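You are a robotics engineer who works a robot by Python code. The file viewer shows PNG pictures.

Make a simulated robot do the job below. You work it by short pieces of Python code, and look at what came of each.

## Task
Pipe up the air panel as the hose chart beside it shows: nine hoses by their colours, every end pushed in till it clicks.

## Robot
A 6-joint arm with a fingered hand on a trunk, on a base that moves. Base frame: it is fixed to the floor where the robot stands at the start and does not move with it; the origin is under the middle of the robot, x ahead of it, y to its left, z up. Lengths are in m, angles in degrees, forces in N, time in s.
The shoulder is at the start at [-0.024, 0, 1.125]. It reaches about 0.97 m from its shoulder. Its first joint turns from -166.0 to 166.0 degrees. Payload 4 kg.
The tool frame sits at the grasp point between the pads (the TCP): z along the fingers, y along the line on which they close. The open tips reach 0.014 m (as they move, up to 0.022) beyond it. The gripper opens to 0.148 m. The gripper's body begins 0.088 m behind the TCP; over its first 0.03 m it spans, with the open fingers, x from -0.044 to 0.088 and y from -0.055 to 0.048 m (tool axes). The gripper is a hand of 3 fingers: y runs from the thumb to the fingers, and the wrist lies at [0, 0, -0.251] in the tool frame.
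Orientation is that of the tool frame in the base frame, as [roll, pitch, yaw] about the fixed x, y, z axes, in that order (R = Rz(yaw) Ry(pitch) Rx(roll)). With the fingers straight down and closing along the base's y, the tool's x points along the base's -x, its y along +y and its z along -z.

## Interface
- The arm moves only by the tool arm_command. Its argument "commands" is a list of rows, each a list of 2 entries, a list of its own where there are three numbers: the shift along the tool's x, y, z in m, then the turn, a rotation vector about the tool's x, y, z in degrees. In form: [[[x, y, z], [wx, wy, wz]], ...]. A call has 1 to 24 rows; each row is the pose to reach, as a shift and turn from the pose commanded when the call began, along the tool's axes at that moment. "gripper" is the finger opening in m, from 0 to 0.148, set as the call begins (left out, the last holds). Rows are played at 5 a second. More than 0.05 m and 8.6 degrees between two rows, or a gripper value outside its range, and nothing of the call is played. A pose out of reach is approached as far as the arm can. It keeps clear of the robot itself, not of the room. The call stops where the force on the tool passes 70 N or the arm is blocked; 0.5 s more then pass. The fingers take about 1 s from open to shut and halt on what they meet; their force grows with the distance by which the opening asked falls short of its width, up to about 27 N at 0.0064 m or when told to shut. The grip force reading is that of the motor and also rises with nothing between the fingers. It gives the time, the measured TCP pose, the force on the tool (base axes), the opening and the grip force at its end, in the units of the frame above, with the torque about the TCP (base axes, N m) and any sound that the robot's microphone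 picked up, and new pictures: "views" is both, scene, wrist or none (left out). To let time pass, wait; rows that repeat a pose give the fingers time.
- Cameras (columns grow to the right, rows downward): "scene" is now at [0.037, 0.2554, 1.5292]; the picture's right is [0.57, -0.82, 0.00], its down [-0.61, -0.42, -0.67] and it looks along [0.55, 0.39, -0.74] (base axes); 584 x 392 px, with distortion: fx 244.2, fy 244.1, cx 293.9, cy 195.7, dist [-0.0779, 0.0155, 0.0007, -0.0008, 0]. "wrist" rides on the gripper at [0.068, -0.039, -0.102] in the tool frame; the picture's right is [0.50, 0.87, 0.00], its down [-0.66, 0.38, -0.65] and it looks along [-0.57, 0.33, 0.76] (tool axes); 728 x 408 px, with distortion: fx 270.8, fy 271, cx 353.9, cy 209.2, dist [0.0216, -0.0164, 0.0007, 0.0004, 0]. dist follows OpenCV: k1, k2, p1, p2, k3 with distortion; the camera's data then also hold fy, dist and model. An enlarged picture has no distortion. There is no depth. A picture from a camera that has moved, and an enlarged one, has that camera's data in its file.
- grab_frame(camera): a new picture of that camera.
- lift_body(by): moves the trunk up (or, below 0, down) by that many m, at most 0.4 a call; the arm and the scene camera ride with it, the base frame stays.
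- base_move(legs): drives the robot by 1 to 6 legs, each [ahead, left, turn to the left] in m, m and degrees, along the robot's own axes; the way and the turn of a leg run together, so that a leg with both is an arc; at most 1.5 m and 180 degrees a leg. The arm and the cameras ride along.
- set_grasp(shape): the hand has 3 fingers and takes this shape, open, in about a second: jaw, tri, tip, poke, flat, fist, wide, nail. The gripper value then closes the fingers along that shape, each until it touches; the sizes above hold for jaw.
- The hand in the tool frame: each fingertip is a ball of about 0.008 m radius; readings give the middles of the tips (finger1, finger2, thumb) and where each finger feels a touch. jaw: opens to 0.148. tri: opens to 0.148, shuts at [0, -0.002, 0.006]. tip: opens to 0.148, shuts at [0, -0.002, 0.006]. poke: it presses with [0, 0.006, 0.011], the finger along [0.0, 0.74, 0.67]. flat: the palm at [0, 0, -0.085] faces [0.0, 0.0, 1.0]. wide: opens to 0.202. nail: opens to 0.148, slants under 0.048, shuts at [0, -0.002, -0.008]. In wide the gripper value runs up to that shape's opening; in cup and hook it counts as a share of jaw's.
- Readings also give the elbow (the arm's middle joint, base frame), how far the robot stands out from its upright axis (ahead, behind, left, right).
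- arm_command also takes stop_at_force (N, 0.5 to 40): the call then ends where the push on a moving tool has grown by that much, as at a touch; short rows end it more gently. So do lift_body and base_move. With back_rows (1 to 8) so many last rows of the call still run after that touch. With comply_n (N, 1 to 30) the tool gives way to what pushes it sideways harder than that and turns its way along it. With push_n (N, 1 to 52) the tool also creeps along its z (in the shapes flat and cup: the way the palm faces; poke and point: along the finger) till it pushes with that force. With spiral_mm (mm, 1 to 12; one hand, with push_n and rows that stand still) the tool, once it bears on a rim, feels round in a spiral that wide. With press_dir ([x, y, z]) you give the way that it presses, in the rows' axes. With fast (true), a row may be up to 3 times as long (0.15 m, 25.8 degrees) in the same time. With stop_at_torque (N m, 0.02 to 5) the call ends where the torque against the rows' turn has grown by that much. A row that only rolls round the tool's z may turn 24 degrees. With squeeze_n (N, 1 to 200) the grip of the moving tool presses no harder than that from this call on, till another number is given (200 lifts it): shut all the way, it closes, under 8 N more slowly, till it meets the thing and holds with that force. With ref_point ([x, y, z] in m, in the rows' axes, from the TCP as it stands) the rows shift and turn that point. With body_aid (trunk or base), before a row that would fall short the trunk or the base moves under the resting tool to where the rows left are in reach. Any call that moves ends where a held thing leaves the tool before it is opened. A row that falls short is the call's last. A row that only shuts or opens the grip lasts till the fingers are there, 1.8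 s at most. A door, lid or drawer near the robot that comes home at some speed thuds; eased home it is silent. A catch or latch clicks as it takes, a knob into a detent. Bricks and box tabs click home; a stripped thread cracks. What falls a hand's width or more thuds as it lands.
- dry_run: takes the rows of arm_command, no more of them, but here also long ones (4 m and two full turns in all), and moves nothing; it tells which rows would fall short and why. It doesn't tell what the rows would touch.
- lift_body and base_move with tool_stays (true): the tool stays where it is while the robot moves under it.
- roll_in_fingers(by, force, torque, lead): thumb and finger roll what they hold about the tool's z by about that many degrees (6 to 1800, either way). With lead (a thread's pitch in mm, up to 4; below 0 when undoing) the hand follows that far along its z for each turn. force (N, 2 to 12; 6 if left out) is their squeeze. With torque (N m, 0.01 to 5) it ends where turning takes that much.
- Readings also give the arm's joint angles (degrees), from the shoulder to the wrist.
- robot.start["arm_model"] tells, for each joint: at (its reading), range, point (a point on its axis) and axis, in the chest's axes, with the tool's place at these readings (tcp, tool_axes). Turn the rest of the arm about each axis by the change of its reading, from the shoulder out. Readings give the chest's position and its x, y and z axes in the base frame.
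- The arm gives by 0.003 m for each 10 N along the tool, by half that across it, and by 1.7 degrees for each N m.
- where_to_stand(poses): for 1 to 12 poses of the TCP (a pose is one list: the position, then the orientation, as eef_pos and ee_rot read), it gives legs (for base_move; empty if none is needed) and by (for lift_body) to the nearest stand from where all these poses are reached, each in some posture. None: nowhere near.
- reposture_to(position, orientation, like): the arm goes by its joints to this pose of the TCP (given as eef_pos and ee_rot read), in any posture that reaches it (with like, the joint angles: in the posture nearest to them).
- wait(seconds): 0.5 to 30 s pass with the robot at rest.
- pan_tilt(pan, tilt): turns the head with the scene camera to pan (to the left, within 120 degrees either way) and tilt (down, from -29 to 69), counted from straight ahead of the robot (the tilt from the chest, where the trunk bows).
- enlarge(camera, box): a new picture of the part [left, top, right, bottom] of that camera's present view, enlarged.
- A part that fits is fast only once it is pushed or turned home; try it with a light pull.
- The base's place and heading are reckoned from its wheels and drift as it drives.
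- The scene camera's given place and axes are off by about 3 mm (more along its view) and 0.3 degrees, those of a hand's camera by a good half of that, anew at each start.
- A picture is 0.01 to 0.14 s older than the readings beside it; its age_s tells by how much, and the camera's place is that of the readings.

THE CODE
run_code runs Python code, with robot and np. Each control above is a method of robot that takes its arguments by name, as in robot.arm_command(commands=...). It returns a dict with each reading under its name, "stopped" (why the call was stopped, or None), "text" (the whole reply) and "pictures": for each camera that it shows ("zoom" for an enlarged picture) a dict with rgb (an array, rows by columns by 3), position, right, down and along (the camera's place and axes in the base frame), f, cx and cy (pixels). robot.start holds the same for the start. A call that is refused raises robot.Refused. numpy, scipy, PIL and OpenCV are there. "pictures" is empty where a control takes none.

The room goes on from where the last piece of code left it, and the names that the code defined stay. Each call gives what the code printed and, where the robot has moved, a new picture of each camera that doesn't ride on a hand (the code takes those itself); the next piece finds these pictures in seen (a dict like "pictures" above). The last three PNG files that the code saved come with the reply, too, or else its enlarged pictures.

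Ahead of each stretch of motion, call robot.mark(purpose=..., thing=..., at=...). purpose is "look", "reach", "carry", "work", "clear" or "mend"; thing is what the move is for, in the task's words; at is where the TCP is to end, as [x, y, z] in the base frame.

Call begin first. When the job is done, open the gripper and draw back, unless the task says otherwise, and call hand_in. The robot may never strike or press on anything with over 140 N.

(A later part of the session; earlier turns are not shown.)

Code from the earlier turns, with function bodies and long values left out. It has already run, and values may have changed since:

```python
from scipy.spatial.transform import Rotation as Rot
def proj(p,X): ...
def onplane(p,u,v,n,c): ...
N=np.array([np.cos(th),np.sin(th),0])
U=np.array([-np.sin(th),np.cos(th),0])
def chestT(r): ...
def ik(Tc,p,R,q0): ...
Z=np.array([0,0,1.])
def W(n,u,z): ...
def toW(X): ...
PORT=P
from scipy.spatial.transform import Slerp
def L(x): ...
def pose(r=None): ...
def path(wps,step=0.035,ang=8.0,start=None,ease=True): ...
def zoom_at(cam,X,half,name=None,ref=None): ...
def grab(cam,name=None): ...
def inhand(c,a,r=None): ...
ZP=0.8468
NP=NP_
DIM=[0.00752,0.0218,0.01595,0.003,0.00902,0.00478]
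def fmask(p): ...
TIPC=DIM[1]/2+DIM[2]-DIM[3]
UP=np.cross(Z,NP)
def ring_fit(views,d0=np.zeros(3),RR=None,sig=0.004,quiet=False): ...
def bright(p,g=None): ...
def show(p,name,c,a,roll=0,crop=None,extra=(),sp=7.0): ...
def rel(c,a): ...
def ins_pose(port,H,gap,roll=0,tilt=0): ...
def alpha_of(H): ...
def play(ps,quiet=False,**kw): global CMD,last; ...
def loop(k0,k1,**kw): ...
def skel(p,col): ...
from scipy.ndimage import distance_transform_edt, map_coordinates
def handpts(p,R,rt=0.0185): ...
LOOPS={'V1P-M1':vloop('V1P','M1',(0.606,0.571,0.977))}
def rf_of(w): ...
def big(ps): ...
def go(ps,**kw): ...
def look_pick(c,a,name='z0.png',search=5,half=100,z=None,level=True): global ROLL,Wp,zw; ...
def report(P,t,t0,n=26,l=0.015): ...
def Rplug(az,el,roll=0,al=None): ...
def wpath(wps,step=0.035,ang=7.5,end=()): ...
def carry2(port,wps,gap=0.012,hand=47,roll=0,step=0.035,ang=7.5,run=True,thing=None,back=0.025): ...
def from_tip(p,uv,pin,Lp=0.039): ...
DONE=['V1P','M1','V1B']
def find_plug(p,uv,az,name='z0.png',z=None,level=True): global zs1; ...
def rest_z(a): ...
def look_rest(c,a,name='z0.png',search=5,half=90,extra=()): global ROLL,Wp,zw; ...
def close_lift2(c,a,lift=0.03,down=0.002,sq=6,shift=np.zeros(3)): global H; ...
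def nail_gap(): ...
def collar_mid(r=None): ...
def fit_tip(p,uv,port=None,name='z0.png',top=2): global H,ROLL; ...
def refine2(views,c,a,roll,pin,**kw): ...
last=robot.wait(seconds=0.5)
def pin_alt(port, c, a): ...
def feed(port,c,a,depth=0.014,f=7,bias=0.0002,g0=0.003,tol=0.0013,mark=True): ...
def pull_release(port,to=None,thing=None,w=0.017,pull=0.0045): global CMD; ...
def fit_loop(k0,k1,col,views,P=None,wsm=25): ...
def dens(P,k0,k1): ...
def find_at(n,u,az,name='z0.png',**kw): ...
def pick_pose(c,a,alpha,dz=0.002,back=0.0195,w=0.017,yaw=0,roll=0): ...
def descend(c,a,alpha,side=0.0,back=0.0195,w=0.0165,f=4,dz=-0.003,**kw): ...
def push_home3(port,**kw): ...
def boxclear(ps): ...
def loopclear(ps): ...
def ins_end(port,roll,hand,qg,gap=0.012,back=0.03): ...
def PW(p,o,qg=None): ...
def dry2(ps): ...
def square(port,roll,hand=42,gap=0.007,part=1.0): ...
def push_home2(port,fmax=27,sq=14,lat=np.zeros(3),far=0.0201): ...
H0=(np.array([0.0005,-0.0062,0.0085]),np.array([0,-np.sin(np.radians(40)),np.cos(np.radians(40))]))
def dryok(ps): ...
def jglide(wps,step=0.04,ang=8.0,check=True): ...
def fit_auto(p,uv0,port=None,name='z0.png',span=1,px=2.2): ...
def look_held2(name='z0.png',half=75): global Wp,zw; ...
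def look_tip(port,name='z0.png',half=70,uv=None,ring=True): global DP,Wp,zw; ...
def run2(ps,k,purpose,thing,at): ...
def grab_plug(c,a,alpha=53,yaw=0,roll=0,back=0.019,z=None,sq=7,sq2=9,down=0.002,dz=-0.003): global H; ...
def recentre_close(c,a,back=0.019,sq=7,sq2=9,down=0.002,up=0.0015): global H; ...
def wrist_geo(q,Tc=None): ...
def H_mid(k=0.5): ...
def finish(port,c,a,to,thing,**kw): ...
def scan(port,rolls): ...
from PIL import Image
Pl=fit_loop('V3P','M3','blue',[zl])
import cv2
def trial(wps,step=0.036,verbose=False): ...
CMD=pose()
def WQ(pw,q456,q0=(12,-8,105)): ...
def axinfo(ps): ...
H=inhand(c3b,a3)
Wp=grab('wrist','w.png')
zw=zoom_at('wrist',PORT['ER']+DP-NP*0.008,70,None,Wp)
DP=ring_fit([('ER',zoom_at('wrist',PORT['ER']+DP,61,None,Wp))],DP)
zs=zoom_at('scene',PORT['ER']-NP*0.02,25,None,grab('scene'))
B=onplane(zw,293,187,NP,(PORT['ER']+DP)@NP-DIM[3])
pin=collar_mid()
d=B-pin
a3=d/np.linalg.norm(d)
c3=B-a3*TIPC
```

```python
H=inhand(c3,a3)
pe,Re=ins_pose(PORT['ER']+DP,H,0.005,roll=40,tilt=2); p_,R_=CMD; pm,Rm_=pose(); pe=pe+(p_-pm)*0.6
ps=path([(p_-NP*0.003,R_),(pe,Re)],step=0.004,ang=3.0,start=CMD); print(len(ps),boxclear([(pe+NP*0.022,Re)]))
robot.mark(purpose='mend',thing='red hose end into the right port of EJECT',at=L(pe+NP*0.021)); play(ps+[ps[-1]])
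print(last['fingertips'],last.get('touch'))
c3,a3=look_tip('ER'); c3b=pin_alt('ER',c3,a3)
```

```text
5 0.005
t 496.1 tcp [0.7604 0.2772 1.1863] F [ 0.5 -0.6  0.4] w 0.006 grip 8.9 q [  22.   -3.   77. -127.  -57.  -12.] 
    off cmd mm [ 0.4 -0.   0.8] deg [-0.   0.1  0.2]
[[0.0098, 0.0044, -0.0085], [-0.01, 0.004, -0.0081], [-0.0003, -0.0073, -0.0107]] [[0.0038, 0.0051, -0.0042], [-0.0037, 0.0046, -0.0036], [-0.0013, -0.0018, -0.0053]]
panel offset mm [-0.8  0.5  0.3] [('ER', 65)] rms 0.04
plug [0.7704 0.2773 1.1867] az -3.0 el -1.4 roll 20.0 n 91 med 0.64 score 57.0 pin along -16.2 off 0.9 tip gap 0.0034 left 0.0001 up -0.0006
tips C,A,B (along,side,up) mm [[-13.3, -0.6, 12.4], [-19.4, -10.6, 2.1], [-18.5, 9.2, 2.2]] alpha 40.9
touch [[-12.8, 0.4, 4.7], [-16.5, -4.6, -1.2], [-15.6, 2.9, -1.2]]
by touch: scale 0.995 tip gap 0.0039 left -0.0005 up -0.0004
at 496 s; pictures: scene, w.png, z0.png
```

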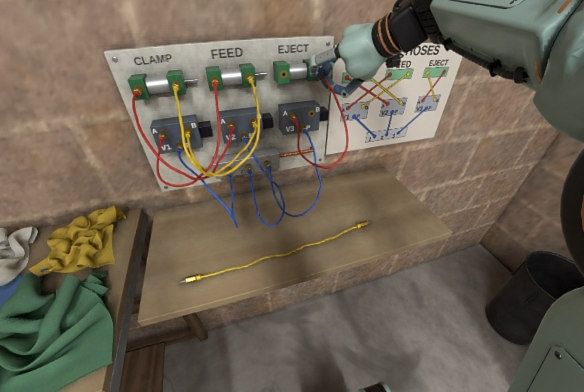

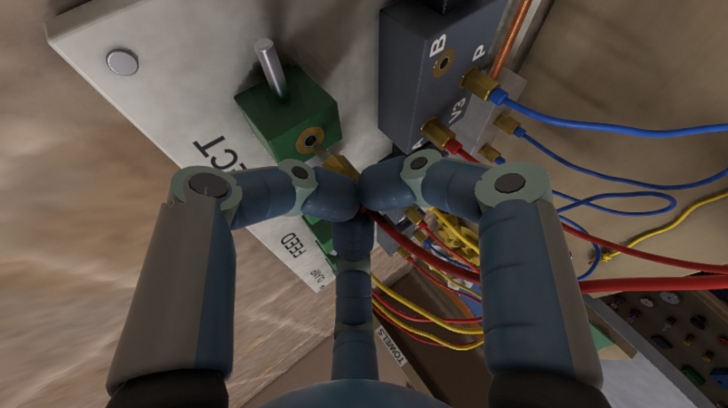

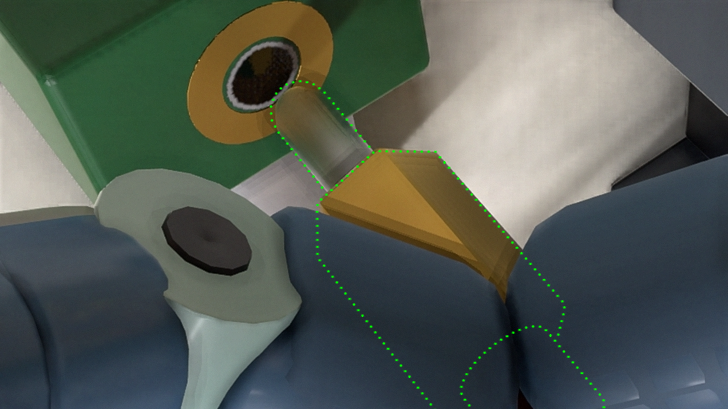

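```python
H=inhand(c3b,a3)
ok=finish('ER',c3b,a3,to=W(0.738,0.232,1.222),thing='red hose end in the right port of EJECT',g0=0.002); print(ok,DONE)
```

```text
tip gap 0.0028 left 0.0013 up -0.0014
tip gap 0.002 left -0.0014 up -0.0007
t 499.4 tcp [0.7716 0.2774 1.1875] F [ 1.3  0.2 -0.7] w 0.0055 grip 9.0 q [  22.   -1.   75. -127.  -57.  -11.] | stopped in row 7: the force on the tool changed by as much a
    off cmd mm [ 0.   0.4 -0.5] deg [-0.2  0.   0.3]
tip gap -0.0073 left -0.0001 up 0.0008
[[0.0098, 0.0048, -0.0083], [-0.01, 0.004, -0.0081], [-0.0003, -0.0073, -0.0107]] [[0.0038, 0.0061, -0.0037], [-0.0038, 0.005, -0.0046], [-0.0007, -0.0021, -0.0038]]
collar off axis mm [0.  1.6 0.9]
t 501.6 tcp [0.7796 0.2759 1.1882] F [-10.   -0.3  -1.7] w 0.0058 grip 14.1 q [  21.    1.   72. -128.  -57.  -10.] | stopped in row 8: the force on the tool changed by as much a
   !! heard: snap
    off cmd mm [-0.  -0.1  0.8] deg [-0.2  0.1  0.3]
touch vs port [[-0.0273, -0.0032, -0.0029], [-0.0267, 0.0045, 0.0028], [-0.0258, -0.0021, 0.0041]] [[0.0105, 0.0054, -0.0085], [-0.0088, 0.006, -0.0089], [0.0009, -0.0046, -0.0122]]
t 502.7 tcp [0.7777 0.2757 1.1851] F [ 5.  -0.5 -0.8] w 0.005 grip 13.8 q [  21.    0.   74. -128.  -57.  -11.] 
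    off cmd mm [ 7.2 -0.3 -2.3] deg [-0.2  0.1  0.2]
pull N 5.0 touch [[-0.0285, -0.0025, -0.0062], [-0.0273, 0.0036, 0.0003], [-0.0264, -0.0019, 0.0021]]
t 504.1 tcp [0.742  0.2329 1.2201] F [-0.9  1.2 -0.9] w 0.0207 grip 0.1 q [  31.   -1.   70. -124.  -67.  -13.] 
    off cmd mm [ 4.   0.9 -1.9] deg [-0.2  0.   0.2]
True ['V1P', 'M1', 'V1B', 'FR', 'V1A', 'FL', 'M2', 'V2P', 'V2A', 'CL', 'V2B', 'CR', 'M3', 'V3P', 'V3A', 'ER']
at 504 s; pictures: scene, z0.png, z1.png
```

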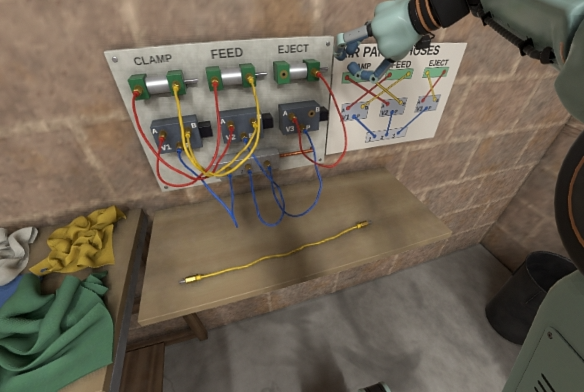

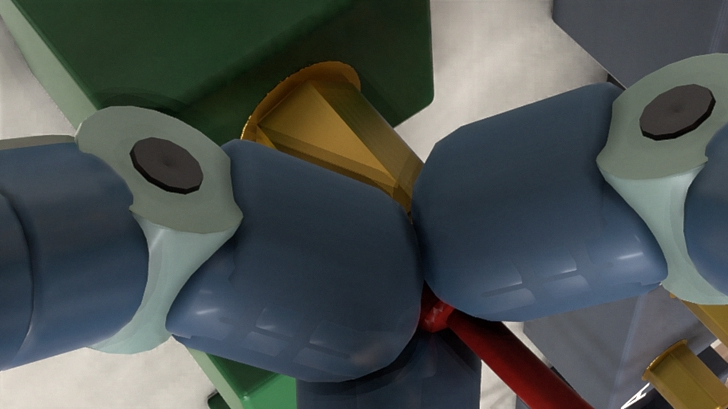

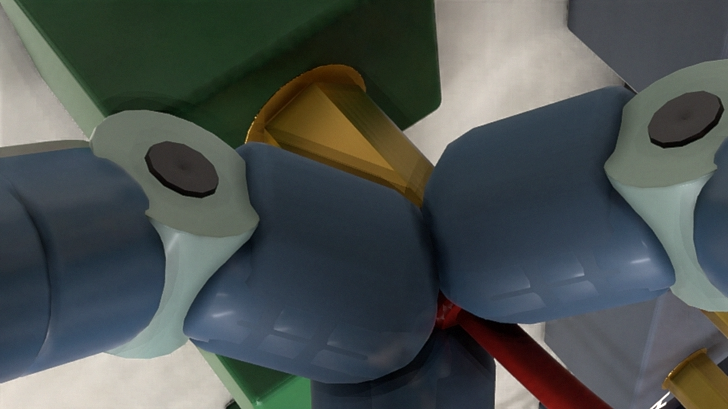

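```python
Sp=grab('scene'); Wp=grab('wrist','w.png')
zl=robot.enlarge(camera='scene',box=[240,50,450,200])['pictures']['zoom']
print(Wp.get('cam'))
Pr=fit_loop('ER','V3A','red',[zl,Wp]); print(Pr.round(3).tolist())
def drawloop(p,P,name):
    im=np.array(p['rgb']).copy()
    for uv in proj(p,P[:,0:1]*N+P[:,1:2]*U+P[:,2:3]*Z):
        if np.all(np.abs(uv)<3000): cv2.circle(im,(int(uv[0]),int(uv[1])),2,(0,255,0),-1)
    Image.fromarray(im).save(name)
drawloop(zl,Pr,'z1.png'); drawloop(Wp,Pr,'w.png')
c0=onplane(Sp,362,225,Z,ZP); print(toW(c0), toW(onplane(Sp,190,279,Z,ZP)))
c,a=find_at(toW(c0)[0],toW(c0)[1],-78,'z0.png')
```

```text
None
[[0.771, 0.275, 1.186], [0.756, 0.278, 1.186], [0.741, 0.279, 1.184], [0.726, 0.281, 1.182], [0.711, 0.281, 1.178], [0.699, 0.279, 1.171], [0.688, 0.275, 1.16], [0.68, 0.271, 1.148], [0.673, 0.266, 1.135], [0.666, 0.263, 1.122], [0.658, 0.261, 1.109], [0.65, 0.261, 1.096], [0.644, 0.263, 1.082], [0.64, 0.267, 1.068], [0.639, 0.273, 1.054], [0.642, 0.283, 1.042], [0.648, 0.294, 1.035], [0.656, 0.306, 1.032], [0.667, 0.317, 1.035], [0.678, 0.325, 1.04], [0.69, 0.331, 1.047], [0.703, 0.333, 1.055], [0.716, 0.333, 1.064], [0.729, 0.332, 1.072], [0.742, 0.331, 1.079], [0.756, 0.33, 1.085], [0.771, 0.33, 1.089]]
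[0.6229 0.1937 0.8468] [0.5966 0.6271 0.8468]
plug [0.6241 0.1886 0.8468] az -84.9 el 0.0 roll 7.0 n 171 med 0.6 score 92.0
at 504 s; pictures: z1.png, w.png, z0.png
```

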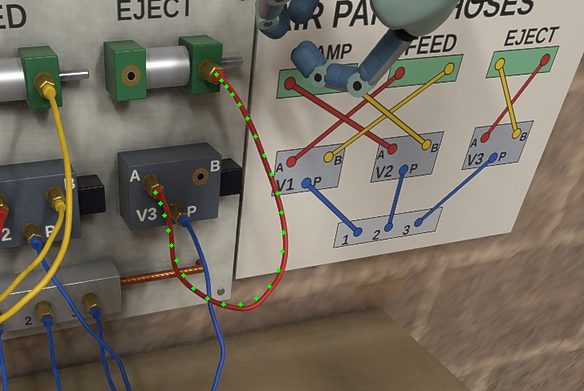

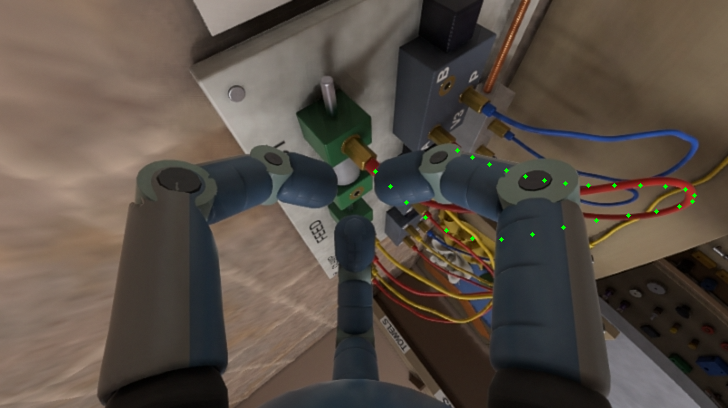

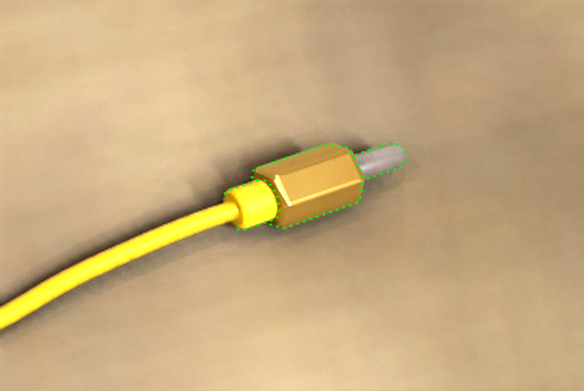

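```python
Wp['cam']='w'
Pr=fit_loop('ER','V3A','red',[zl,Wp],P=Pr); print(Pr.round(3).tolist()[::2])
zb=robot.enlarge(camera='scene',box=[220,100,400,240])['pictures']['zoom']
Pl=fit_loop('V3P','M3','blue',[zb,Wp],P=Pl); print(Pl.round(3).tolist()[::2])
drawloop(zl,Pr,'z1.png'); drawloop(Wp,np.r_[Pr,Pl],'w.png')
LOOPS['ER-V3A']=dens(Pr,'ER','V3A'); LOOPS['V3P-M3']=dens(Pl,'V3P','M3')
scan('V3B',[20,40,50,60,70,80,90,100]); scan('EL',[-10,0,10,20,25,30,40])
```

```text
[[0.771, 0.275, 1.186], [0.74, 0.279, 1.184], [0.711, 0.281, 1.178], [0.688, 0.275, 1.16], [0.673, 0.266, 1.134], [0.658, 0.261, 1.108], [0.644, 0.263, 1.082], [0.639, 0.273, 1.054], [0.648, 0.293, 1.034], [0.666, 0.317, 1.035], [0.69, 0.332, 1.047], [0.716, 0.333, 1.064], [0.742, 0.33, 1.079], [0.771, 0.33, 1.089]]
[[0.771, 0.304, 1.058], [0.741, 0.302, 1.05], [0.716, 0.301, 1.033], [0.694, 0.302, 1.011], [0.674, 0.3, 0.988], [0.658, 0.305, 0.962], [0.65, 0.319, 0.936], [0.652, 0.337, 0.911], [0.664, 0.359, 0.894], [0.685, 0.38, 0.892], [0.71, 0.392, 0.904], [0.733, 0.395, 0.924], [0.754, 0.395, 0.947], [0.772, 0.399, 0.971]]
V3B 20 box 0.008 {'V3P-M3': 0.028, 'ER-V3A': -0.024} [  14.   -2.   88. -137.  -39.  -26.] 0.0
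V3B 40 box 0.006 {'ER-V3A': -0.012} [  21.    0.   90. -113.  -48.  -34.] 0.0
V3B 50 box 0.006 {'ER-V3A': -0.009} [  23.    2.   92. -103.  -53.  -35.] 0.0
V3B 60 box 0.007 {'V3P-M3': 0.026, 'ER-V3A': -0.008} [ 25.   4.  93. -95. -58. -35.] 0.0
V3B 70 box 0.008 {'V3P-M3': 0.021, 'ER-V3A': -0.009} [ 26.   5.  95. -87. -63. -35.] 0.0
V3B 80 box 0.009 {'V3P-M3': 0.015, 'ER-V3A': -0.01} [ 27.   7.  97. -79. -68. -34.] 0.0
V3B 90 box 0.008 {'V3P-M3': 0.009, 'ER-V3A': -0.009} [ 27.   9. 100. -72. -72. -32.] 0.0
V3B 100 box 0.008 {'V3P-M3': 0.004, 'ER-V3A': -0.006} [ 26.  11. 102. -65. -77. -31.] 0.0
EL -10 box 0.007 {'V1B-FR': 0.016, 'ER-V3A': -0.005} [ -11.   -1.   70. -201.  -51.   11.] 0.0
EL 0 box 0.008 {'V1B-FR': 0.02, 'ER-V3A': -0.008} [  -6.   -2.   70. -188.  -49.    8.] 0.0
EL 10 box 0.007 {'V1B-FR': 0.026, 'ER-V3A': -0.008} [  -1.   -2.   71. -173.  -48.    4.] 0.0
EL 20 box 0.007 {'ER-V3A': -0.011} [   3.   -2.   72. -159.  -47.   -1.] 0.0
EL 25 box 0.006 {'ER-V3A': -0.013} [   6.   -3.   73. -151.  -47.   -3.] 0.0
EL 30 box 0.006 {'ER-V3A': -0.011} [   8.   -3.   75. -144.  -48.   -5.] 0.0
EL 40 box 0.006 {'ER-V3A': -0.007} [  11.   -2.   77. -130.  -49.   -9.] 0.0
at 504 s; pictures: z1.png, w.png
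```

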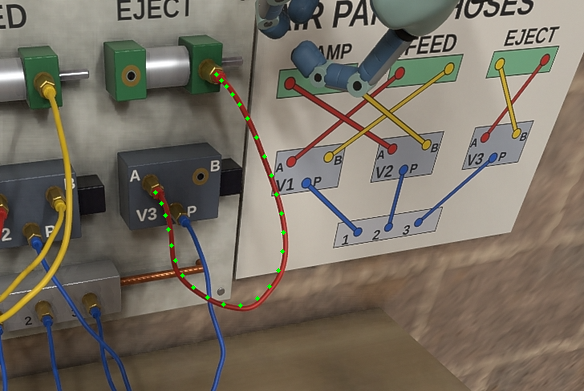

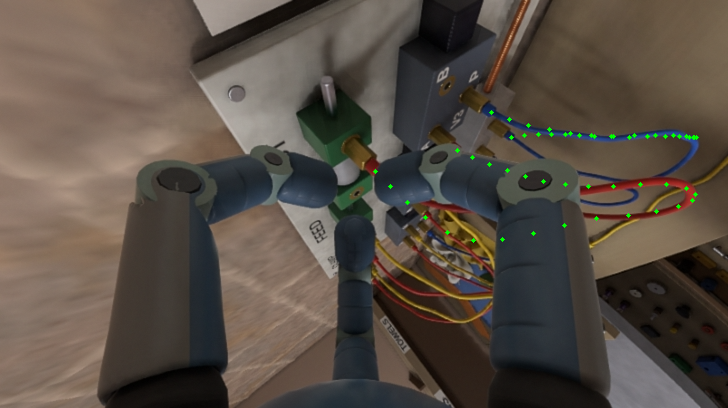

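```python
zw2=robot.enlarge(camera='wrist',box=[330,110,728,333])['pictures']['zoom']; Image.fromarray(bright(zw2)).save('z0.png')
P0=loop('ER','V3A',Lg=0.10); print(P0.round(3).tolist()[::2])
def cost(P):
    X=P[:,0:1]*N+P[:,1:2]*U+P[:,2:3]*Z; o=[]
    for p in (zl,Wp):
        D=distance_transform_edt(~skel(p,'red')); uv=proj(p,X); d=map_coordinates(D,[uv[:,1],uv[:,0]],order=1,mode='nearest')
        if p is Wp: d=d*(map_coordinates(fmask(p).astype(float),[uv[:,1],uv[:,0]],order=0,mode='nearest')<0.5)
        o.append(np.log1p((d/3)**2).sum())
    return np.round(o,1)
print(cost(Pr))
cands=[]
for du in (0,-0.008):
    for dz in (0,-0.015):
        P1=Pr.copy(); s=np.sin(np.clip(np.arange(len(Pr))/12,0,1)*np.pi); P1[:,1]+=du*s; P1[:,2]+=dz*s
        P1=fit_loop('ER','V3A','red',[zl,Wp],P=P1); cands.append(P1); print(du,dz,cost(P1))
Pr2=min(cands,key=lambda P:cost(P).sum()); print(Pr2.round(3).tolist()); drawloop(Wp,Pr2,'w.png'); drawloop(zl,Pr2,'z1.png')
```

```text
[[0.771, 0.275, 1.186], [0.741, 0.273, 1.183], [0.713, 0.267, 1.174], [0.687, 0.26, 1.161], [0.663, 0.255, 1.144], [0.642, 0.255, 1.123], [0.628, 0.261, 1.097], [0.627, 0.276, 1.071], [0.639, 0.296, 1.053], [0.663, 0.314, 1.049], [0.689, 0.325, 1.056], [0.715, 0.33, 1.069], [0.742, 0.331, 1.083], [0.772, 0.33, 1.089]]
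[ 1.1 39.5]
0 0 [ 0.9 39. ]
0 -0.015 [ 0.5 34.6]
-0.008 0 [ 1.2 38.8]
-0.008 -0.015 [ 0.8 34.4]
[[0.771, 0.275, 1.186], [0.756, 0.275, 1.182], [0.742, 0.274, 1.178], [0.727, 0.273, 1.173], [0.713, 0.272, 1.167], [0.7, 0.271, 1.159], [0.689, 0.268, 1.149], [0.679, 0.264, 1.137], [0.67, 0.261, 1.126], [0.661, 0.26, 1.114], [0.653, 0.26, 1.102], [0.646, 0.262, 1.089], [0.641, 0.265, 1.076], [0.639, 0.27, 1.061], [0.639, 0.276, 1.048], [0.643, 0.286, 1.037], [0.65, 0.297, 1.031], [0.659, 0.309, 1.031], [0.668, 0.32, 1.035], [0.679, 0.328, 1.041], [0.691, 0.333, 1.049], [0.703, 0.334, 1.057], [0.716, 0.333, 1.065], [0.729, 0.331, 1.074], [0.742, 0.33, 1.081], [0.756, 0.329, 1.086], [0.771, 0.33, 1.089]]
at 504 s; pictures: z0.png, w.png, z1.png
```

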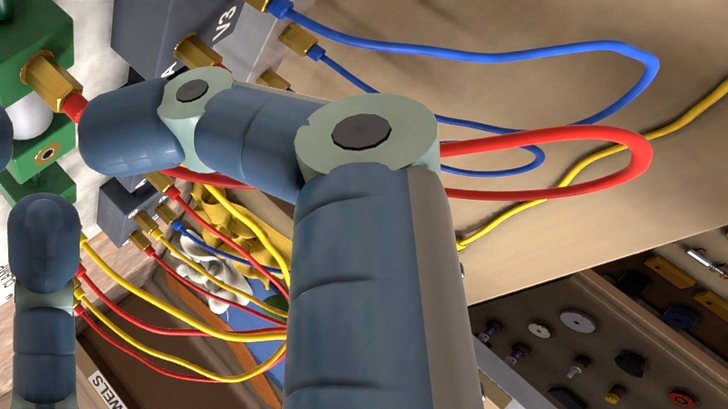

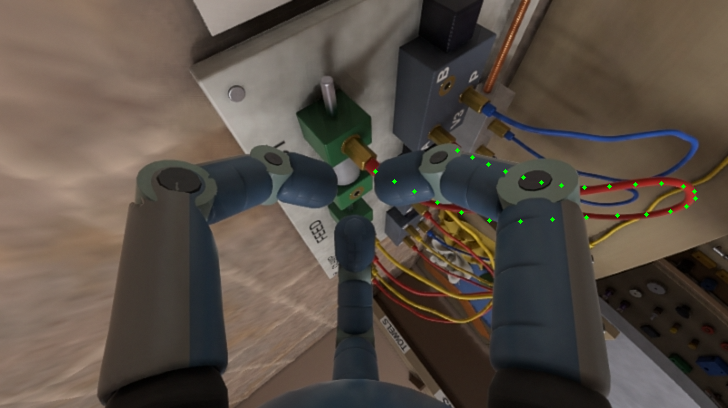

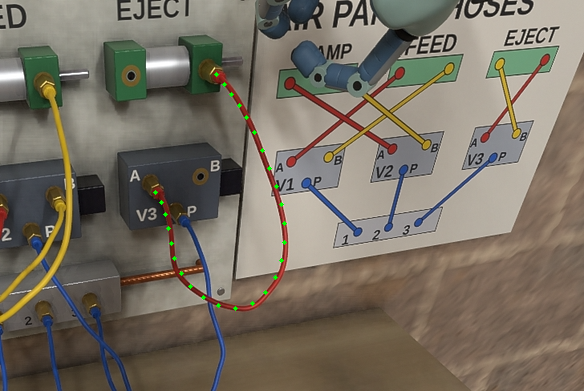

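```python
Pr=Pr2; LOOPS['ER-V3A']=dens(Pr,'ER','V3A'); print(alpha_of(H0))
def who(p,R,key):
    X,r=handpts(p,R,0.012); P=LOOPS[key]; D=np.linalg.norm(X[:,None]-P[None],axis=2)-r[:,None]-0.003; i,j=np.unravel_index(D.argmin(),D.shape); return round(D.min(),3),int(i),X[i].round(3).tolist(),P[j].round(3).tolist()
for roll in (50,70,85,100,115,130):
    for g in (0.015,0,-0.017):
        p,R=ins_pose(PORT['V3B'],H0,g,roll=roll); print(roll,g,who(p,R,'ER-V3A'),who(p,R,'V3P-M3')[0])
    print('   box',boxclear([(p,R)]),ik(chestT(last),p,R,np.array([27,9,100,-72,-72,-32.]))[0].round())
```

```text
40.00000000000001
50 0.015 (np.float64(-0.004), 43, [0.672, 0.271, 1.143], [0.679, 0.264, 1.137]) 0.033
50 0 (np.float64(-0.01), 43, [0.687, 0.27, 1.143], [0.684, 0.266, 1.143]) 0.031
50 -0.017 (np.float64(-0.004), 44, [0.695, 0.259, 1.146], [0.689, 0.268, 1.149]) 0.03
   box 0.006 [  23.    2.   92. -103.  -53.  -35.]
70 0.015 (np.float64(-0.013), 42, [0.68, 0.265, 1.138], [0.679, 0.264, 1.137]) 0.023
70 0 (np.float64(-0.002), 42, [0.695, 0.265, 1.138], [0.684, 0.266, 1.143]) 0.021
70 -0.017 (np.float64(0.009), 43, [0.703, 0.253, 1.137], [0.689, 0.268, 1.149]) 0.021
   box 0.008 [ 26.   5.  95. -87. -63. -35.]
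85 0.015 (np.float64(-0.006), 41, [0.689, 0.264, 1.137], [0.684, 0.266, 1.143]) 0.015
85 0 (np.float64(0.005), 41, [0.704, 0.264, 1.137], [0.689, 0.268, 1.149]) 0.013
85 -0.017 (np.float64(0.016), 41, [0.721, 0.264, 1.137], [0.706, 0.272, 1.163]) 0.012
   box 0.009 [ 27.   8.  99. -76. -70. -33.]
100 0.015 (np.float64(0.0), 39, [0.697, 0.263, 1.138], [0.689, 0.268, 1.149]) 0.01
100 0 (np.float64(0.01), 39, [0.712, 0.263, 1.138], [0.694, 0.269, 1.154]) 0.005
100 -0.017 (np.float64(0.02), 39, [0.729, 0.262, 1.138], [0.713, 0.272, 1.167]) 0.004
   box 0.008 [ 26.  11. 102. -65. -77. -31.]
115 0.015 (np.float64(0.009), 39, [0.697, 0.251, 1.133], [0.684, 0.266, 1.143]) 0.007
115 0 (np.float64(0.019), 39, [0.712, 0.251, 1.133], [0.689, 0.268, 1.149]) -0.0
115 -0.017 (np.float64(0.027), 45, [0.685, 0.205, 1.057], [0.643, 0.263, 1.082]) -0.005
   box 0.008 [ 24.  13. 106. -54. -83. -27.]
130 0.015 (np.float64(0.011), 45, [0.653, 0.216, 1.039], [0.639, 0.27, 1.061]) 0.01
130 0 (np.float64(0.016), 45, [0.668, 0.216, 1.039], [0.639, 0.27, 1.061]) 0.001
130 -0.017 (np.float64(0.021), 4, [0.756, 0.302, 1.067], [0.749, 0.33, 1.083]) -0.008
   box 0.006 [ 21.  15. 109. -43. -88. -22.]
at 504 s; pictures: none, as the robot has not moved
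```

```python
for yaw,roll in [(0,0),(6,0),(10,0),(14,0),(6,4),(8,6),(0,6)]:
    pg,Rg,mid=pick_pose(c,a,53,yaw=yaw,roll=roll); lc=loopclear([(pg+Z*d,Rg) for d in (0,0.015,0.03)])
    print(yaw,roll,{k:v for k,v in lc.items() if v<0.04},ik(chestT(last),pg,Rg,np.array([5,5,110,-45,55,-70.]))[0].round())
pg,Rg,mid=pick_pose(c,a,53,yaw=9)
ps=jglide([WQ((0.715,0.165,1.17),(-80,-30,-68)),WQ((0.655,0.135,1.05),(-62,25,-95)),(pg+Z*0.07+a*0.02-N*0.008,Rg,[0,0,105,-45,55,-80]),(pg+Z*0.03,Rg,None)],ang=8.3,step=0.04)
print(len(ps)); print([toW(p).round(3).tolist() for p,R in ps]); print(jglide.Q.round()); dryok(ps[:24])
```

```text
0 0 {'V3P-M3': -0.001, 'ER-V3A': -0.011} [ -5.   9. 107. -45.  60. -64.]
6 0 {'V3P-M3': 0.007, 'ER-V3A': -0.002} [ -5.   7. 110. -48.  56. -67.]
10 0 {'V3P-M3': 0.012, 'ER-V3A': 0.003} [ -4.   5. 112. -49.  53. -69.]
14 0 {'V3P-M3': 0.017, 'ER-V3A': 0.009} [ -4.   4. 114. -51.  50. -71.]
6 4 {'V3P-M3': 0.014, 'ER-V3A': 0.006} [ -4.   5. 112. -50.  52. -63.]
8 6 {'V3P-M3': 0.021, 'ER-V3A': 0.013} [ -4.   3. 115. -52.  49. -62.]
0 6 {'V3P-M3': 0.01, 'ER-V3A': 0.002} [ -5.   6. 111. -49.  55. -57.]
  wp [0.715 0.165 1.17 ] [ 30. -16. 109. -80. -30. -68.] 0.0
  wp [0.655 0.135 1.05 ] [ 10. -17. 117. -62.  25. -95.] 0.0
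  wp [0.618 0.177 0.917] [ -2.  -0. 107. -44.  59. -80.] 0.0
  wp [0.624 0.197 0.877] [ -5.   3. 109. -46.  57. -73.] 0.0
rows 17 j5 [-63.0, -56.0, -48.0, -40.0, -29.0, -18.0, -7.0, 4.0, 15.0, 25.0, 34.0, 42.0, 49.0, 56.0, 59.0, 58.0, 57.0] box 0.071 {'V1P-M1': 0.159, 'V1B-FR': 0.064, 'V1A-FL': 0.124, 'V2P-M2': 0.079, 'V2A-CL': 0.133, 'V2B-CR': 0.09, 'V3P-M3': 0.016, 'ER-V3A': -0.003}
17
[[0.74, 0.224, 1.217], [0.736, 0.207, 1.209], [0.73, 0.191, 1.199], [0.723, 0.176, 1.185], [0.714, 0.164, 1.169], [0.703, 0.155, 1.149], [0.691, 0.148, 1.127], [0.679, 0.141, 1.103], [0.667, 0.137, 1.078], [0.655, 0.135, 1.05], [0.645, 0.137, 1.025], [0.637, 0.143, 1.003], [0.629, 0.151, 0.981], [0.622, 0.161, 0.955], [0.618, 0.176, 0.92], [0.622, 0.19, 0.889], [0.624, 0.197, 0.877]]
[[  32.   -3.   76. -118.  -63.  -20.]
 [  34.   -7.   87. -107.  -56.  -33.]
 [  35.  -10.   96.  -97.  -48.  -46.]
 [  33.  -13.  104.  -87.  -40.  -58.]
 [  30.  -16.  110.  -80.  -29.  -69.]
 [  26.  -18.  113.  -75.  -18.  -77.]
 [  22.  -19.  116.  -71.   -7.  -84.]
 [  18.  -20.  117.  -68.    4.  -89.]
 [  14.  -19.  117.  -66.   15.  -93.]
 [  10.  -17.  117.  -62.   25.  -95.]
 [   7.  -15.  115.  -58.   34.  -94.]
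 [   4.  -12.  113.  -54.   42.  -92.]
 [   2.   -9.  110.  -49.   49.  -89.]
 [   0.   -5.  108.  -46.   56.  -85.]
 [  -2.   -1.  107.  -44.   59.  -80.]
 [  -4.    2.  108.  -45.   58.  -75.]
 [  -5.    3.  109.  -46.   57.  -73.]]
every row is in reach
at 504 s; pictures: scene
```

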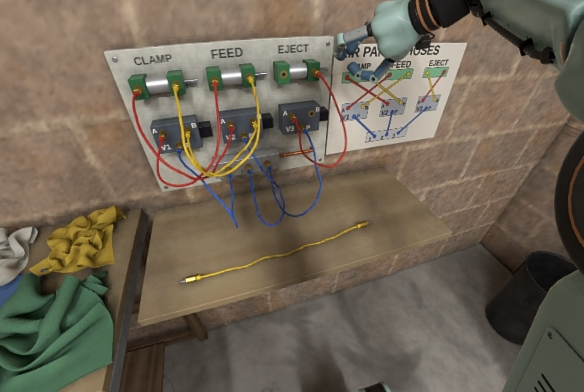

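```python
pg,Rg,mid=pick_pose(c,a,53,yaw=10,roll=3)
ps=jglide([WQ((0.712,0.16,1.17),(-78,-30,-70)),WQ((0.645,0.128,1.045),(-64,25,-92)),(pg+Z*0.068+a*0.02-N*0.014,Rg,[0,0,105,-45,55,-80]),(pg+Z*0.03,Rg,None)],ang=8.3,step=0.04)
print(jglide.Q[:,3].round())
if len(ps)<=23 and dryok(ps) and loopclear(ps)['ER-V3A']>0.002:
    robot.mark(purpose='reach',thing='last yellow hose, right end',at=L(pg))
    go(ps,gripper=0.017)
    if not last['stopped']: c1,a1=look_pick(c,a)
```

```text
wp [0.712 0.16  1.17 ] [ 31. -16. 110. -78. -30. -70.] 0.0
  wp [0.645 0.128 1.045] [ 11. -18. 118. -64.  25. -92.] 0.0
  wp [0.612 0.177 0.915] [ -1.  -3. 111. -45.  55. -78.] 0.0
  wp [0.624 0.197 0.877] [ -4.   2. 112. -48.  53. -71.] 0.0
rows 17 j5 [-63.0, -57.0, -50.0, -42.0, -32.0, -21.0, -10.0, 1.0, 12.0, 22.0, 31.0, 39.0, 46.0, 52.0, 55.0, 54.0, 53.0] box 0.071 {'V1P-M1': 0.163, 'V1B-FR': 0.074, 'V1A-FL': 0.133, 'V2P-M2': 0.085, 'V2A-CL': 0.143, 'V2B-CR': 0.1, 'V3P-M3': 0.022, 'ER-V3A': 0.008}
[-118. -107.  -96.  -87.  -79.  -75.  -72.  -70.  -68.  -65.  -61.  -56.  -52.  -47.  -45.  -47.  -48.]
every row is in reach
t 508.0 tcp [0.6252 0.1956 0.8794] F [ 0.5 -0.2  0.6] w 0.0165 grip 0.0 q [ -4.   2. 111. -48.  53. -71.] 
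    off cmd mm [ 0.8 -1.3  2. ] deg [0.2 0.2 0. ]
plug [0.6244 0.1909 0.8468] az -85.1 el -0.0 roll 17.0 n 152 med 0.24 score 112.0
tips C,A,B (along,side,up) mm [[3.1, 3.4, 47.5], [-14.0, -13.1, 34.5], [-18.0, 13.4, 35.0]] alpha 54.4
touch [None, None, None]
at 508 s; pictures: scene, w.png, z0.png
```

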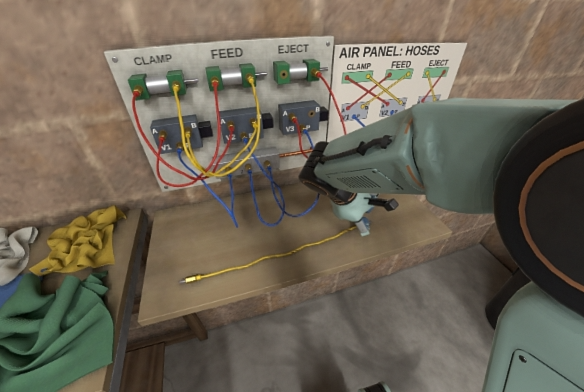

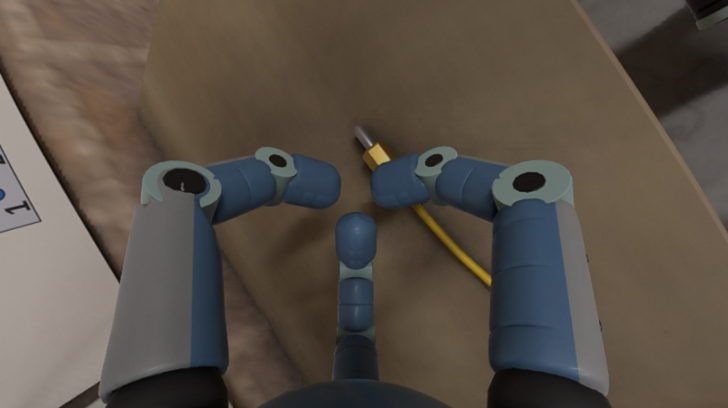

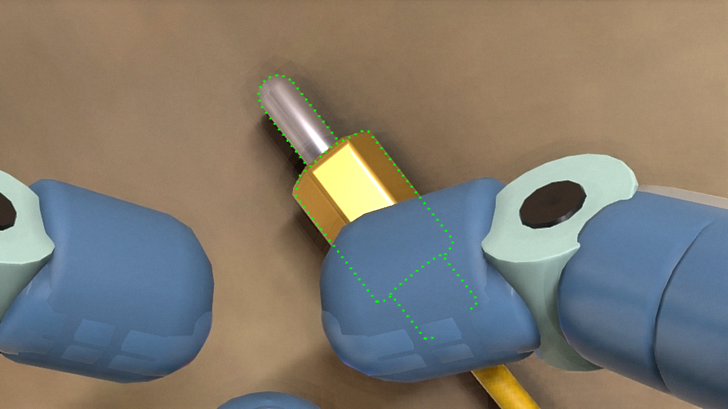

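```python
c2,a2,ok=grab_plug(c1,a1,alpha=53,yaw=8,roll=3,back=0.019)
print(ok, alpha_of(H),H)
```

```text
t 510.1 tcp [0.6247 0.1994 0.8502] F [-0.1 -0.9  0.9] w 0.017 grip 0.1 q [ -4.   5. 112. -49.  52. -66.] | stopped in row 7: the force on the tool changed by as much a
    off cmd mm [ 0.3 -0.2  0. ] deg [ 0.1  0.  -0.1]
tips C,A,B (along,side,up) mm [[-0.7, 2.4, 18.3], [-18.4, -13.6, 5.3], [-21.3, 13.1, 5.7]] alpha 53.9
touch [None, [-27.4, -35.1, -5.8], None]
plug [0.6243 0.1895 0.8468] az -86.1 el -0.0 roll 11.0 n 229 med 0.42 score 138.0
tips C,A,B (along,side,up) mm [[-2.1, 2.4, 18.3], [-19.6, -13.8, 5.3], [-22.9, 12.8, 5.7]] alpha 54.1
touch [None, [-28.2, -35.4, -5.8], None]
t 511.2 tcp [0.6254 0.1992 0.8493] F [-0.3  1.1  1.9] w 0.0086 grip 7.1 q [ -4.   5. 112. -50.  52. -65.] 
    off cmd mm [ 1.  -0.3  1.1] deg [ 0.1  0.  -0.1]
tips C,A,B (along,side,up) mm [[-9.1, 1.4, 16.3], [-16.1, -10.6, 5.8], [-20.1, 11.3, 7.0]] alpha 54.1
touch [[-7.3, -1.0, 7.0], [-13.2, -4.0, -0.2], [-15.4, 4.8, -0.6]]
t 512.5 tcp [0.6257 0.1979 0.8809] F [-0.7 -0.  -0.6] w 0.0078 grip 9.0 q [ -4.   2. 110. -47.  55. -70.] 
    off cmd mm [ 1.3 -1.6  0.7] deg [ 0.1  0.  -0. ]
[[0.0112, 0.0045, -0.0078], [-0.0103, 0.0055, -0.0085], [0.0002, -0.0087, -0.0108]] [[0.005, 0.0066, -0.0018], [-0.0027, 0.0057, -0.002], [0.0047, -0.0037, -0.0034]] 0.0077549983881365185
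plug [0.6294 0.1872 0.8748] az -79.5 el -14.8 roll 4.0 n 135 med 0.55 score 83.0 pin along -17.8 off 3.1 
tips C,A,B (along,side,up) mm [[-15.5, -1.8, 16.6], [-20.7, -13.2, 4.5], [-23.1, 8.2, 4.0]] alpha 38.5
touch [[-12.5, -6.2, 8.1], [-17.7, -6.8, -1.0], [-17.7, 0.9, -0.2]]
True 38.54405403308499 (array([-0.0008, -0.0054,  0.0117]), array([ 0.0545, -0.6207,  0.7821]))
at 512 s; pictures: scene, z1.png, w.png, z0.png
```

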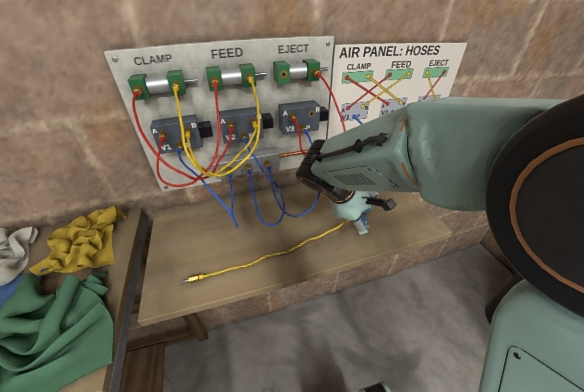

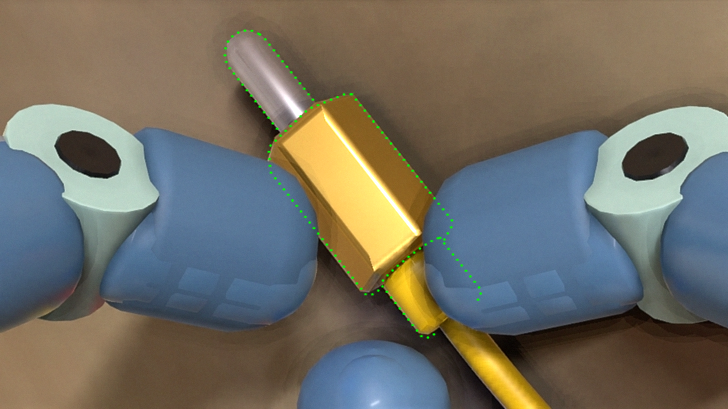

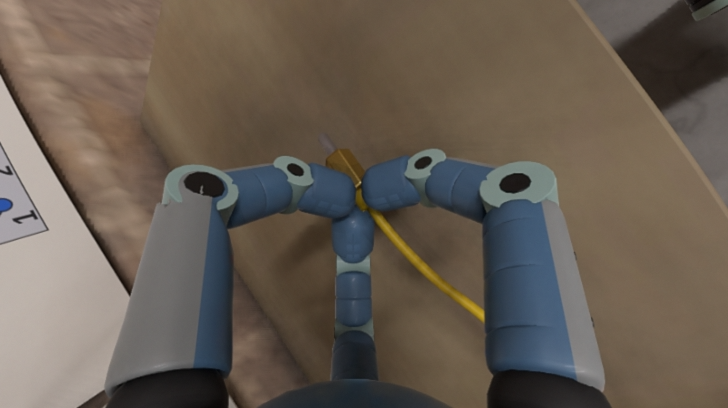

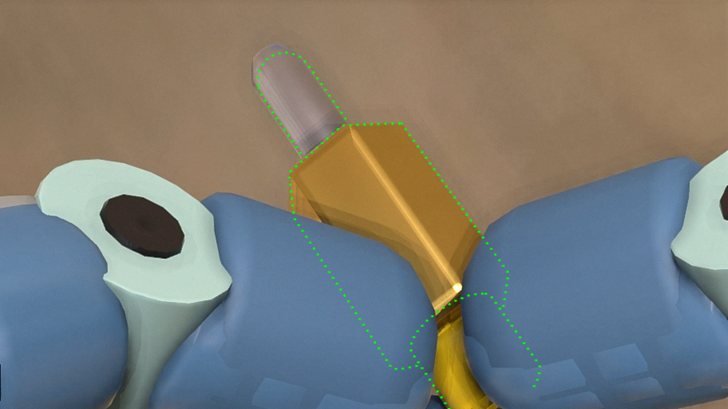

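```python
c3,a3=fit_tip(zw,(278,71),None,'z0.png',top=3); print(alpha_of(H),H)
Hm=H_mid(0.8); port='V3B'; RL=90
pe,Re=ins_pose(PORT[port]+DP,Hm,0.011,roll=RL,tilt=max(0,alpha_of(Hm)-40)); print(toW(pe))
qg=[28,3,106,-70,-69,-37]
wA=[PW((0.63,0.14,0.945),(-80,-5)),PW((0.665,0.08,1.04),(-80,10)),PW((0.705,0.065,1.20),(-68,27)),PW((0.735,0.065,1.275),(-55,30))]
wB=[PW((0.735,0.11,1.215),(-38,22)),WQ((0.738,0.155,1.135),(-64,-22,-88)),(pe-UP*0.065+Z*0.002-NP*0.004,Re,qg),(pe-UP*0.02-NP*0.001,Re,qg),(pe,Re,qg)]
ps,k,okk=trial(wA+wB)
print([toW(p).round(3).tolist() for p,R in ps]); print(jglide.Q.round()); print(axinfo(ps)); print([who(p,R,'ER-V3A')[0] for p,R in ps])
```

```text
plug [0.6287 0.1876 0.876 ] az -81.6 el -12.3 roll 2.0 n 148 med 0.43 score 93.0 pin along -16.9 off 3.0 
plug [0.6288 0.1876 0.8758] az -81.6 el -12.2 roll 2.0 n 148 med 0.4 score 92.0 pin along -17.0 off 3.1 
plug [0.6287 0.1876 0.876 ] az -81.6 el -12.3 roll 2.0 n 147 med 0.42 score 92.0 pin along -16.9 off 3.0 
tips C,A,B (along,side,up) mm [[-13.9, -1.6, 16.2], [-19.3, -13.2, 4.3], [-22.3, 8.1, 3.9]] alpha 41.3
touch [[-11.2, -6.0, 7.6], [-16.7, -6.8, -1.2], [-16.9, 0.9, -0.5]]
41.271149302655914 (array([-0.0003, -0.0056,  0.0104]), array([ 0.0885, -0.6537,  0.7516]))
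[0.7513 0.2766 1.0893]
14 33 every row is in reach
   j4 [-59.0, -53.0, -54.0, -57.0, -60.0, -62.0, -64.0, -65.0, -66.0, -68.0, -69.0, -69.0, -70.0, -71.0, -72.0, -72.0, -71.0, -70.0, -69.0] j5 [40.0, 33.0, 20.0, 8.0, -3.0, -13.0, -22.0, -31.0, -38.0, -46.0, -52.0, -59.0, -65.0, -71.0, -77.0, -82.0, -81.0, -78.0, -77.0] box 0.036 {'V3P-M3': 0.011, 'ER-V3A': -0.017}
[[0.625, 0.187, 0.892], [0.627, 0.163, 0.918], [0.63, 0.14, 0.945], [0.637, 0.119, 0.972], [0.648, 0.098, 0.999], [0.661, 0.083, 1.028], [0.671, 0.076, 1.061], [0.679, 0.072, 1.095], [0.687, 0.068, 1.129], [0.695, 0.066, 1.163], [0.704, 0.065, 1.197], [0.716, 0.065, 1.23], [0.73, 0.065, 1.264], [0.735, 0.069, 1.27], [0.735, 0.088, 1.246], [0.735, 0.109, 1.217], [0.735, 0.124, 1.191], [0.736, 0.134, 1.172], [0.737, 0.141, 1.157], [0.737, 0.148, 1.144], [0.738, 0.155, 1.135], [0.739, 0.161, 1.128], [0.739, 0.166, 1.122], [0.74, 0.17, 1.117], [0.74, 0.173, 1.113], [0.741, 0.176, 1.109], [0.742, 0.179, 1.105], [0.743, 0.183, 1.101], [0.744, 0.189, 1.098], [0.745, 0.201, 1.093], [0.749, 0.234, 1.09], [0.751, 0.264, 1.089], [0.751, 0.277, 1.089]]
[[  -4.    2.  109.  -47.   57.  -71.]
 [  -2.    2.  106.  -48.   61.  -74.]
 [   0.    2.  103.  -49.   64.  -77.]
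 [   2.    2.   99.  -52.   66.  -78.]
 [   2.    3.   96.  -56.   68.  -78.]
 [   3.    4.   93.  -61.   69.  -79.]
 [   3.    3.   91.  -65.   69.  -81.]
 [   3.    2.   89.  -68.   68.  -82.]
 [   3.    1.   88.  -72.   67.  -85.]
 [   3.    0.   85.  -75.   66.  -87.]
 [   3.    0.   82.  -76.   64.  -91.]
 [   4.   -0.   78.  -75.   61.  -95.]
 [   6.   -1.   74.  -72.   55. -101.]
 [   9.   -3.   76.  -67.   47. -109.]
 [  10.   -6.   81.  -59.   40. -115.]
 [  10.   -9.   87.  -53.   33. -119.]
 [  13.  -12.   96.  -54.   20. -116.]
 [  16.  -13.  102.  -57.    8. -109.]
 [  19.  -14.  107.  -60.   -3. -102.]
 [  23.  -13.  109.  -62.  -13.  -94.]
 [  26.  -12.  111.  -64.  -22.  -88.]
 [  28.  -11.  111.  -65.  -31.  -82.]
 [  30.   -9.  112.  -66.  -38.  -76.]
 [  32.   -7.  111.  -68.  -46.  -69.]
 [  34.   -4.  110.  -69.  -52.  -64.]
 [  36.   -2.  109.  -69.  -59.  -58.]
 [  37.    1.  108.  -70.  -65.  -52.]
 [  37.    4.  106.  -71.  -71.  -47.]
 [  38.    7.  103.  -72.  -77.  -42.]
 [  37.   10.  101.  -72.  -82.  -37.]
 [  33.    9.  103.  -71.  -81.  -37.]
 [  30.    7.  106.  -70.  -78.  -39.]
 [  28.    6.  107.  -69.  -77.  -40.]]
[(-82, -10), (-83, -8), (-85, -5), (-86, -1), (-86, 3), (-85, 8), (-83, 12), (-81, 16), (-78, 20), (-76, 23), (-73, 26), (-70, 27), (-65, 29), (-57, 28), (-50, 24), (-44, 21), (-38, 22), (-35, 23), (-33, 23), (-31, 23), (-30, 21), (-28, 19), (-27, 17), (-25, 14), (-23, 11), (-20, 9), (-17, 6), (-13, 3), (-8, 1), (-3, 0), (-1, -1), (-1, -1), (-1, -1)]
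[np.float64(-0.002), np.float64(-0.013), np.float64(-0.016), np.float64(-0.017), np.float64(-0.016), np.float64(-0.011), np.float64(-0.001), np.float64(0.012), np.float64(0.027), np.float64(0.044), np.float64(0.063), np.float64(0.086), np.float64(0.112), np.float64(0.127), np.float64(0.113), np.float64(0.085), np.float64(0.067), np.float64(0.056), np.float64(0.048), np.float64(0.043), np.float64(0.038), np.float64(0.035), np.float64(0.034), np.float64(0.035), np.float64(0.038), np.float64(0.042), np.float64(0.047), np.float64(0.051), np.float64(0.055), np.float64(0.053), np.float64(0.025), np.float64(0.002), np.float64(-0.002)]
at 512 s; pictures: scene, z0.png
```

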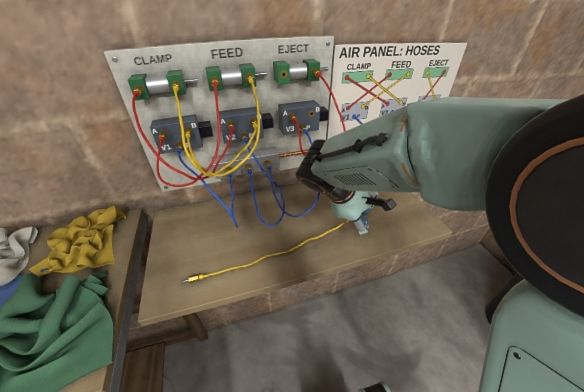

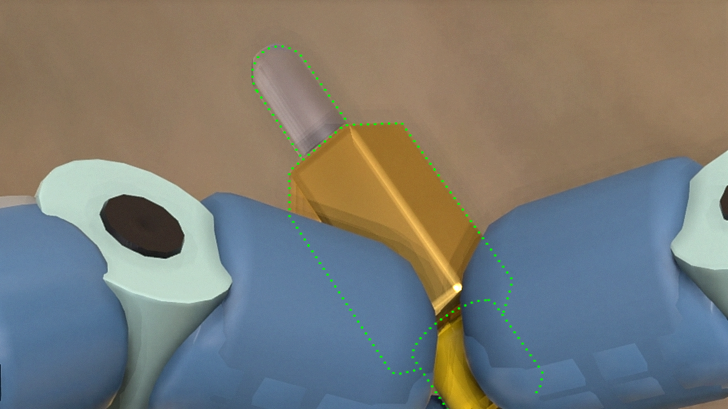

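```python
wA=[PW((0.622,0.135,0.935),(-70,-7)),PW((0.655,0.078,1.035),(-69,8)),PW((0.703,0.065,1.19),(-64,25)),PW((0.735,0.065,1.275),(-54,30))]
wB=[PW((0.735,0.11,1.215),(-38,22)),WQ((0.738,0.16,1.135),(-64,-22,-88)),(pe-UP*0.05+Z*0.001-NP*0.003,Re,qg),(pe-UP*0.018,Re,qg),(pe,Re,qg)]
ps,k,okk=trial(wA+wB)
print([toW(p).round(3).tolist() for p,R in ps]); print(axinfo(ps)); print([float(who(p,R,'ER-V3A')[0]) for p,R in ps])
```

```text
14 32 would fall short: row 8, 9, 10, 11, 12, 13, 14 (row 8: the arm can't take that pose from this posture; short by 0.01 m and 5.0 deg
   j4 [-57.0, -53.0, -55.0, -58.0, -61.0, -63.0, -64.0, -66.0, -67.0, -68.0, -69.0, -69.0, -70.0, -71.0, -71.0, -72.0, -70.0, -69.0] j5 [38.0, 29.0, 16.0, 4.0, -6.0, -16.0, -25.0, -33.0, -41.0, -48.0, -55.0, -61.0, -67.0, -73.0, -79.0, -81.0, -78.0, -77.0] box 0.036 {'V3P-M3': 0.011, 'ER-V3A': -0.002}
[[0.623, 0.185, 0.89], [0.622, 0.156, 0.913], [0.622, 0.132, 0.939], [0.628, 0.11, 0.967], [0.64, 0.092, 0.996], [0.652, 0.08, 1.027], [0.663, 0.074, 1.061], [0.673, 0.07, 1.095], [0.684, 0.067, 1.13], [0.694, 0.065, 1.164], [0.706, 0.065, 1.198], [0.718, 0.065, 1.232], [0.732, 0.065, 1.266], [0.735, 0.072, 1.266], [0.735, 0.093, 1.238], [0.735, 0.114, 1.209], [0.735, 0.129, 1.185], [0.736, 0.139, 1.167], [0.737, 0.147, 1.152], [0.738, 0.155, 1.141], [0.738, 0.163, 1.132], [0.739, 0.17, 1.125], [0.74, 0.175, 1.119], [0.74, 0.179, 1.114], [0.741, 0.182, 1.11], [0.742, 0.186, 1.105], [0.742, 0.191, 1.101], [0.744, 0.197, 1.098], [0.745, 0.207, 1.094], [0.749, 0.233, 1.09], [0.751, 0.264, 1.089], [0.751, 0.277, 1.089]]
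[(-79, -11), (-76, -9), (-75, -6), (-75, -2), (-75, 1), (-74, 6), (-73, 10), (-71, 15), (-70, 19), (-69, 22), (-69, 25), (-67, 26), (-63, 29), (-55, 27), (-48, 23), (-41, 21), (-36, 23), (-34, 23), (-32, 23), (-30, 22), (-29, 20), (-28, 18), (-26, 16), (-24, 13), (-21, 10), (-18, 7), (-15, 4), (-11, 2), (-6, 0), (-1, -1), (-1, -1), (-1, -1)]
[0.004, 0.007, 0.015, 0.019, 0.021, 0.024, 0.031, 0.039, 0.049, 0.06, 0.074, 0.094, 0.118, 0.126, 0.106, 0.079, 0.061, 0.051, 0.043, 0.038, 0.032, 0.029, 0.028, 0.029, 0.032, 0.036, 0.04, 0.043, 0.043, 0.026, 0.002, -0.002]
at 512 s; pictures: scene
```

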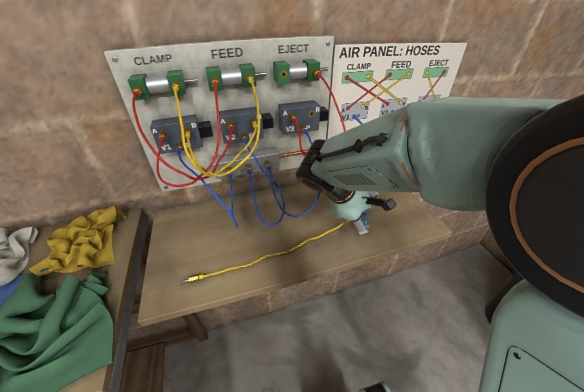

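```python
def zero_row(ps,Q):
    j=Q[:,4]; I=[i for i in range(len(j)-1) if j[i]*j[i+1]<0]
    if not I: return ps
    i=I[0]; s=j[i]/(j[i]-j[i+1])
    if min(abs(j[i]),abs(j[i+1]))<1.5: return ps
    def at(x):
        m=int(np.floor(x)); f=x-m
        if f<1e-9: return ps[m]
        return (ps[m][0]*(1-f)+ps[m+1][0]*f,Slerp([0,1],Rot.from_matrix([ps[m][1],ps[m+1][1]]))(f).as_matrix())
    lo=max(i-2,0); hi=min(i+3,len(ps)-1); x0=i+s
    xs=list(np.linspace(lo,x0,i-lo+2))+list(np.linspace(x0,hi,hi-i+1))[1:]
    return ps[:lo]+[at(x) for x in xs]+ps[hi+1:]
ps2=zero_row(ps,jglide.Q); print(len(ps2),big(ps2))
chk=[ps2[k//3],ps2[2*k//3],ps2[k-1]]+ps2[k:]; print(len(chk)); dryok(chk[:24])
```

```text
33 False
22
would fall short: row 9, 10, 11, 12, 13, 14, 15, 16, 17, 18, 19, 20, 21, 22 (row 9: the arm can't take that pose from this posture; short by 0.015 m and 8.0 degrees; another posture of the arm reaches the last pose; with body_aid the robot looks for a place from which the rows are in reach)
at 512 s; pictures: scene
```

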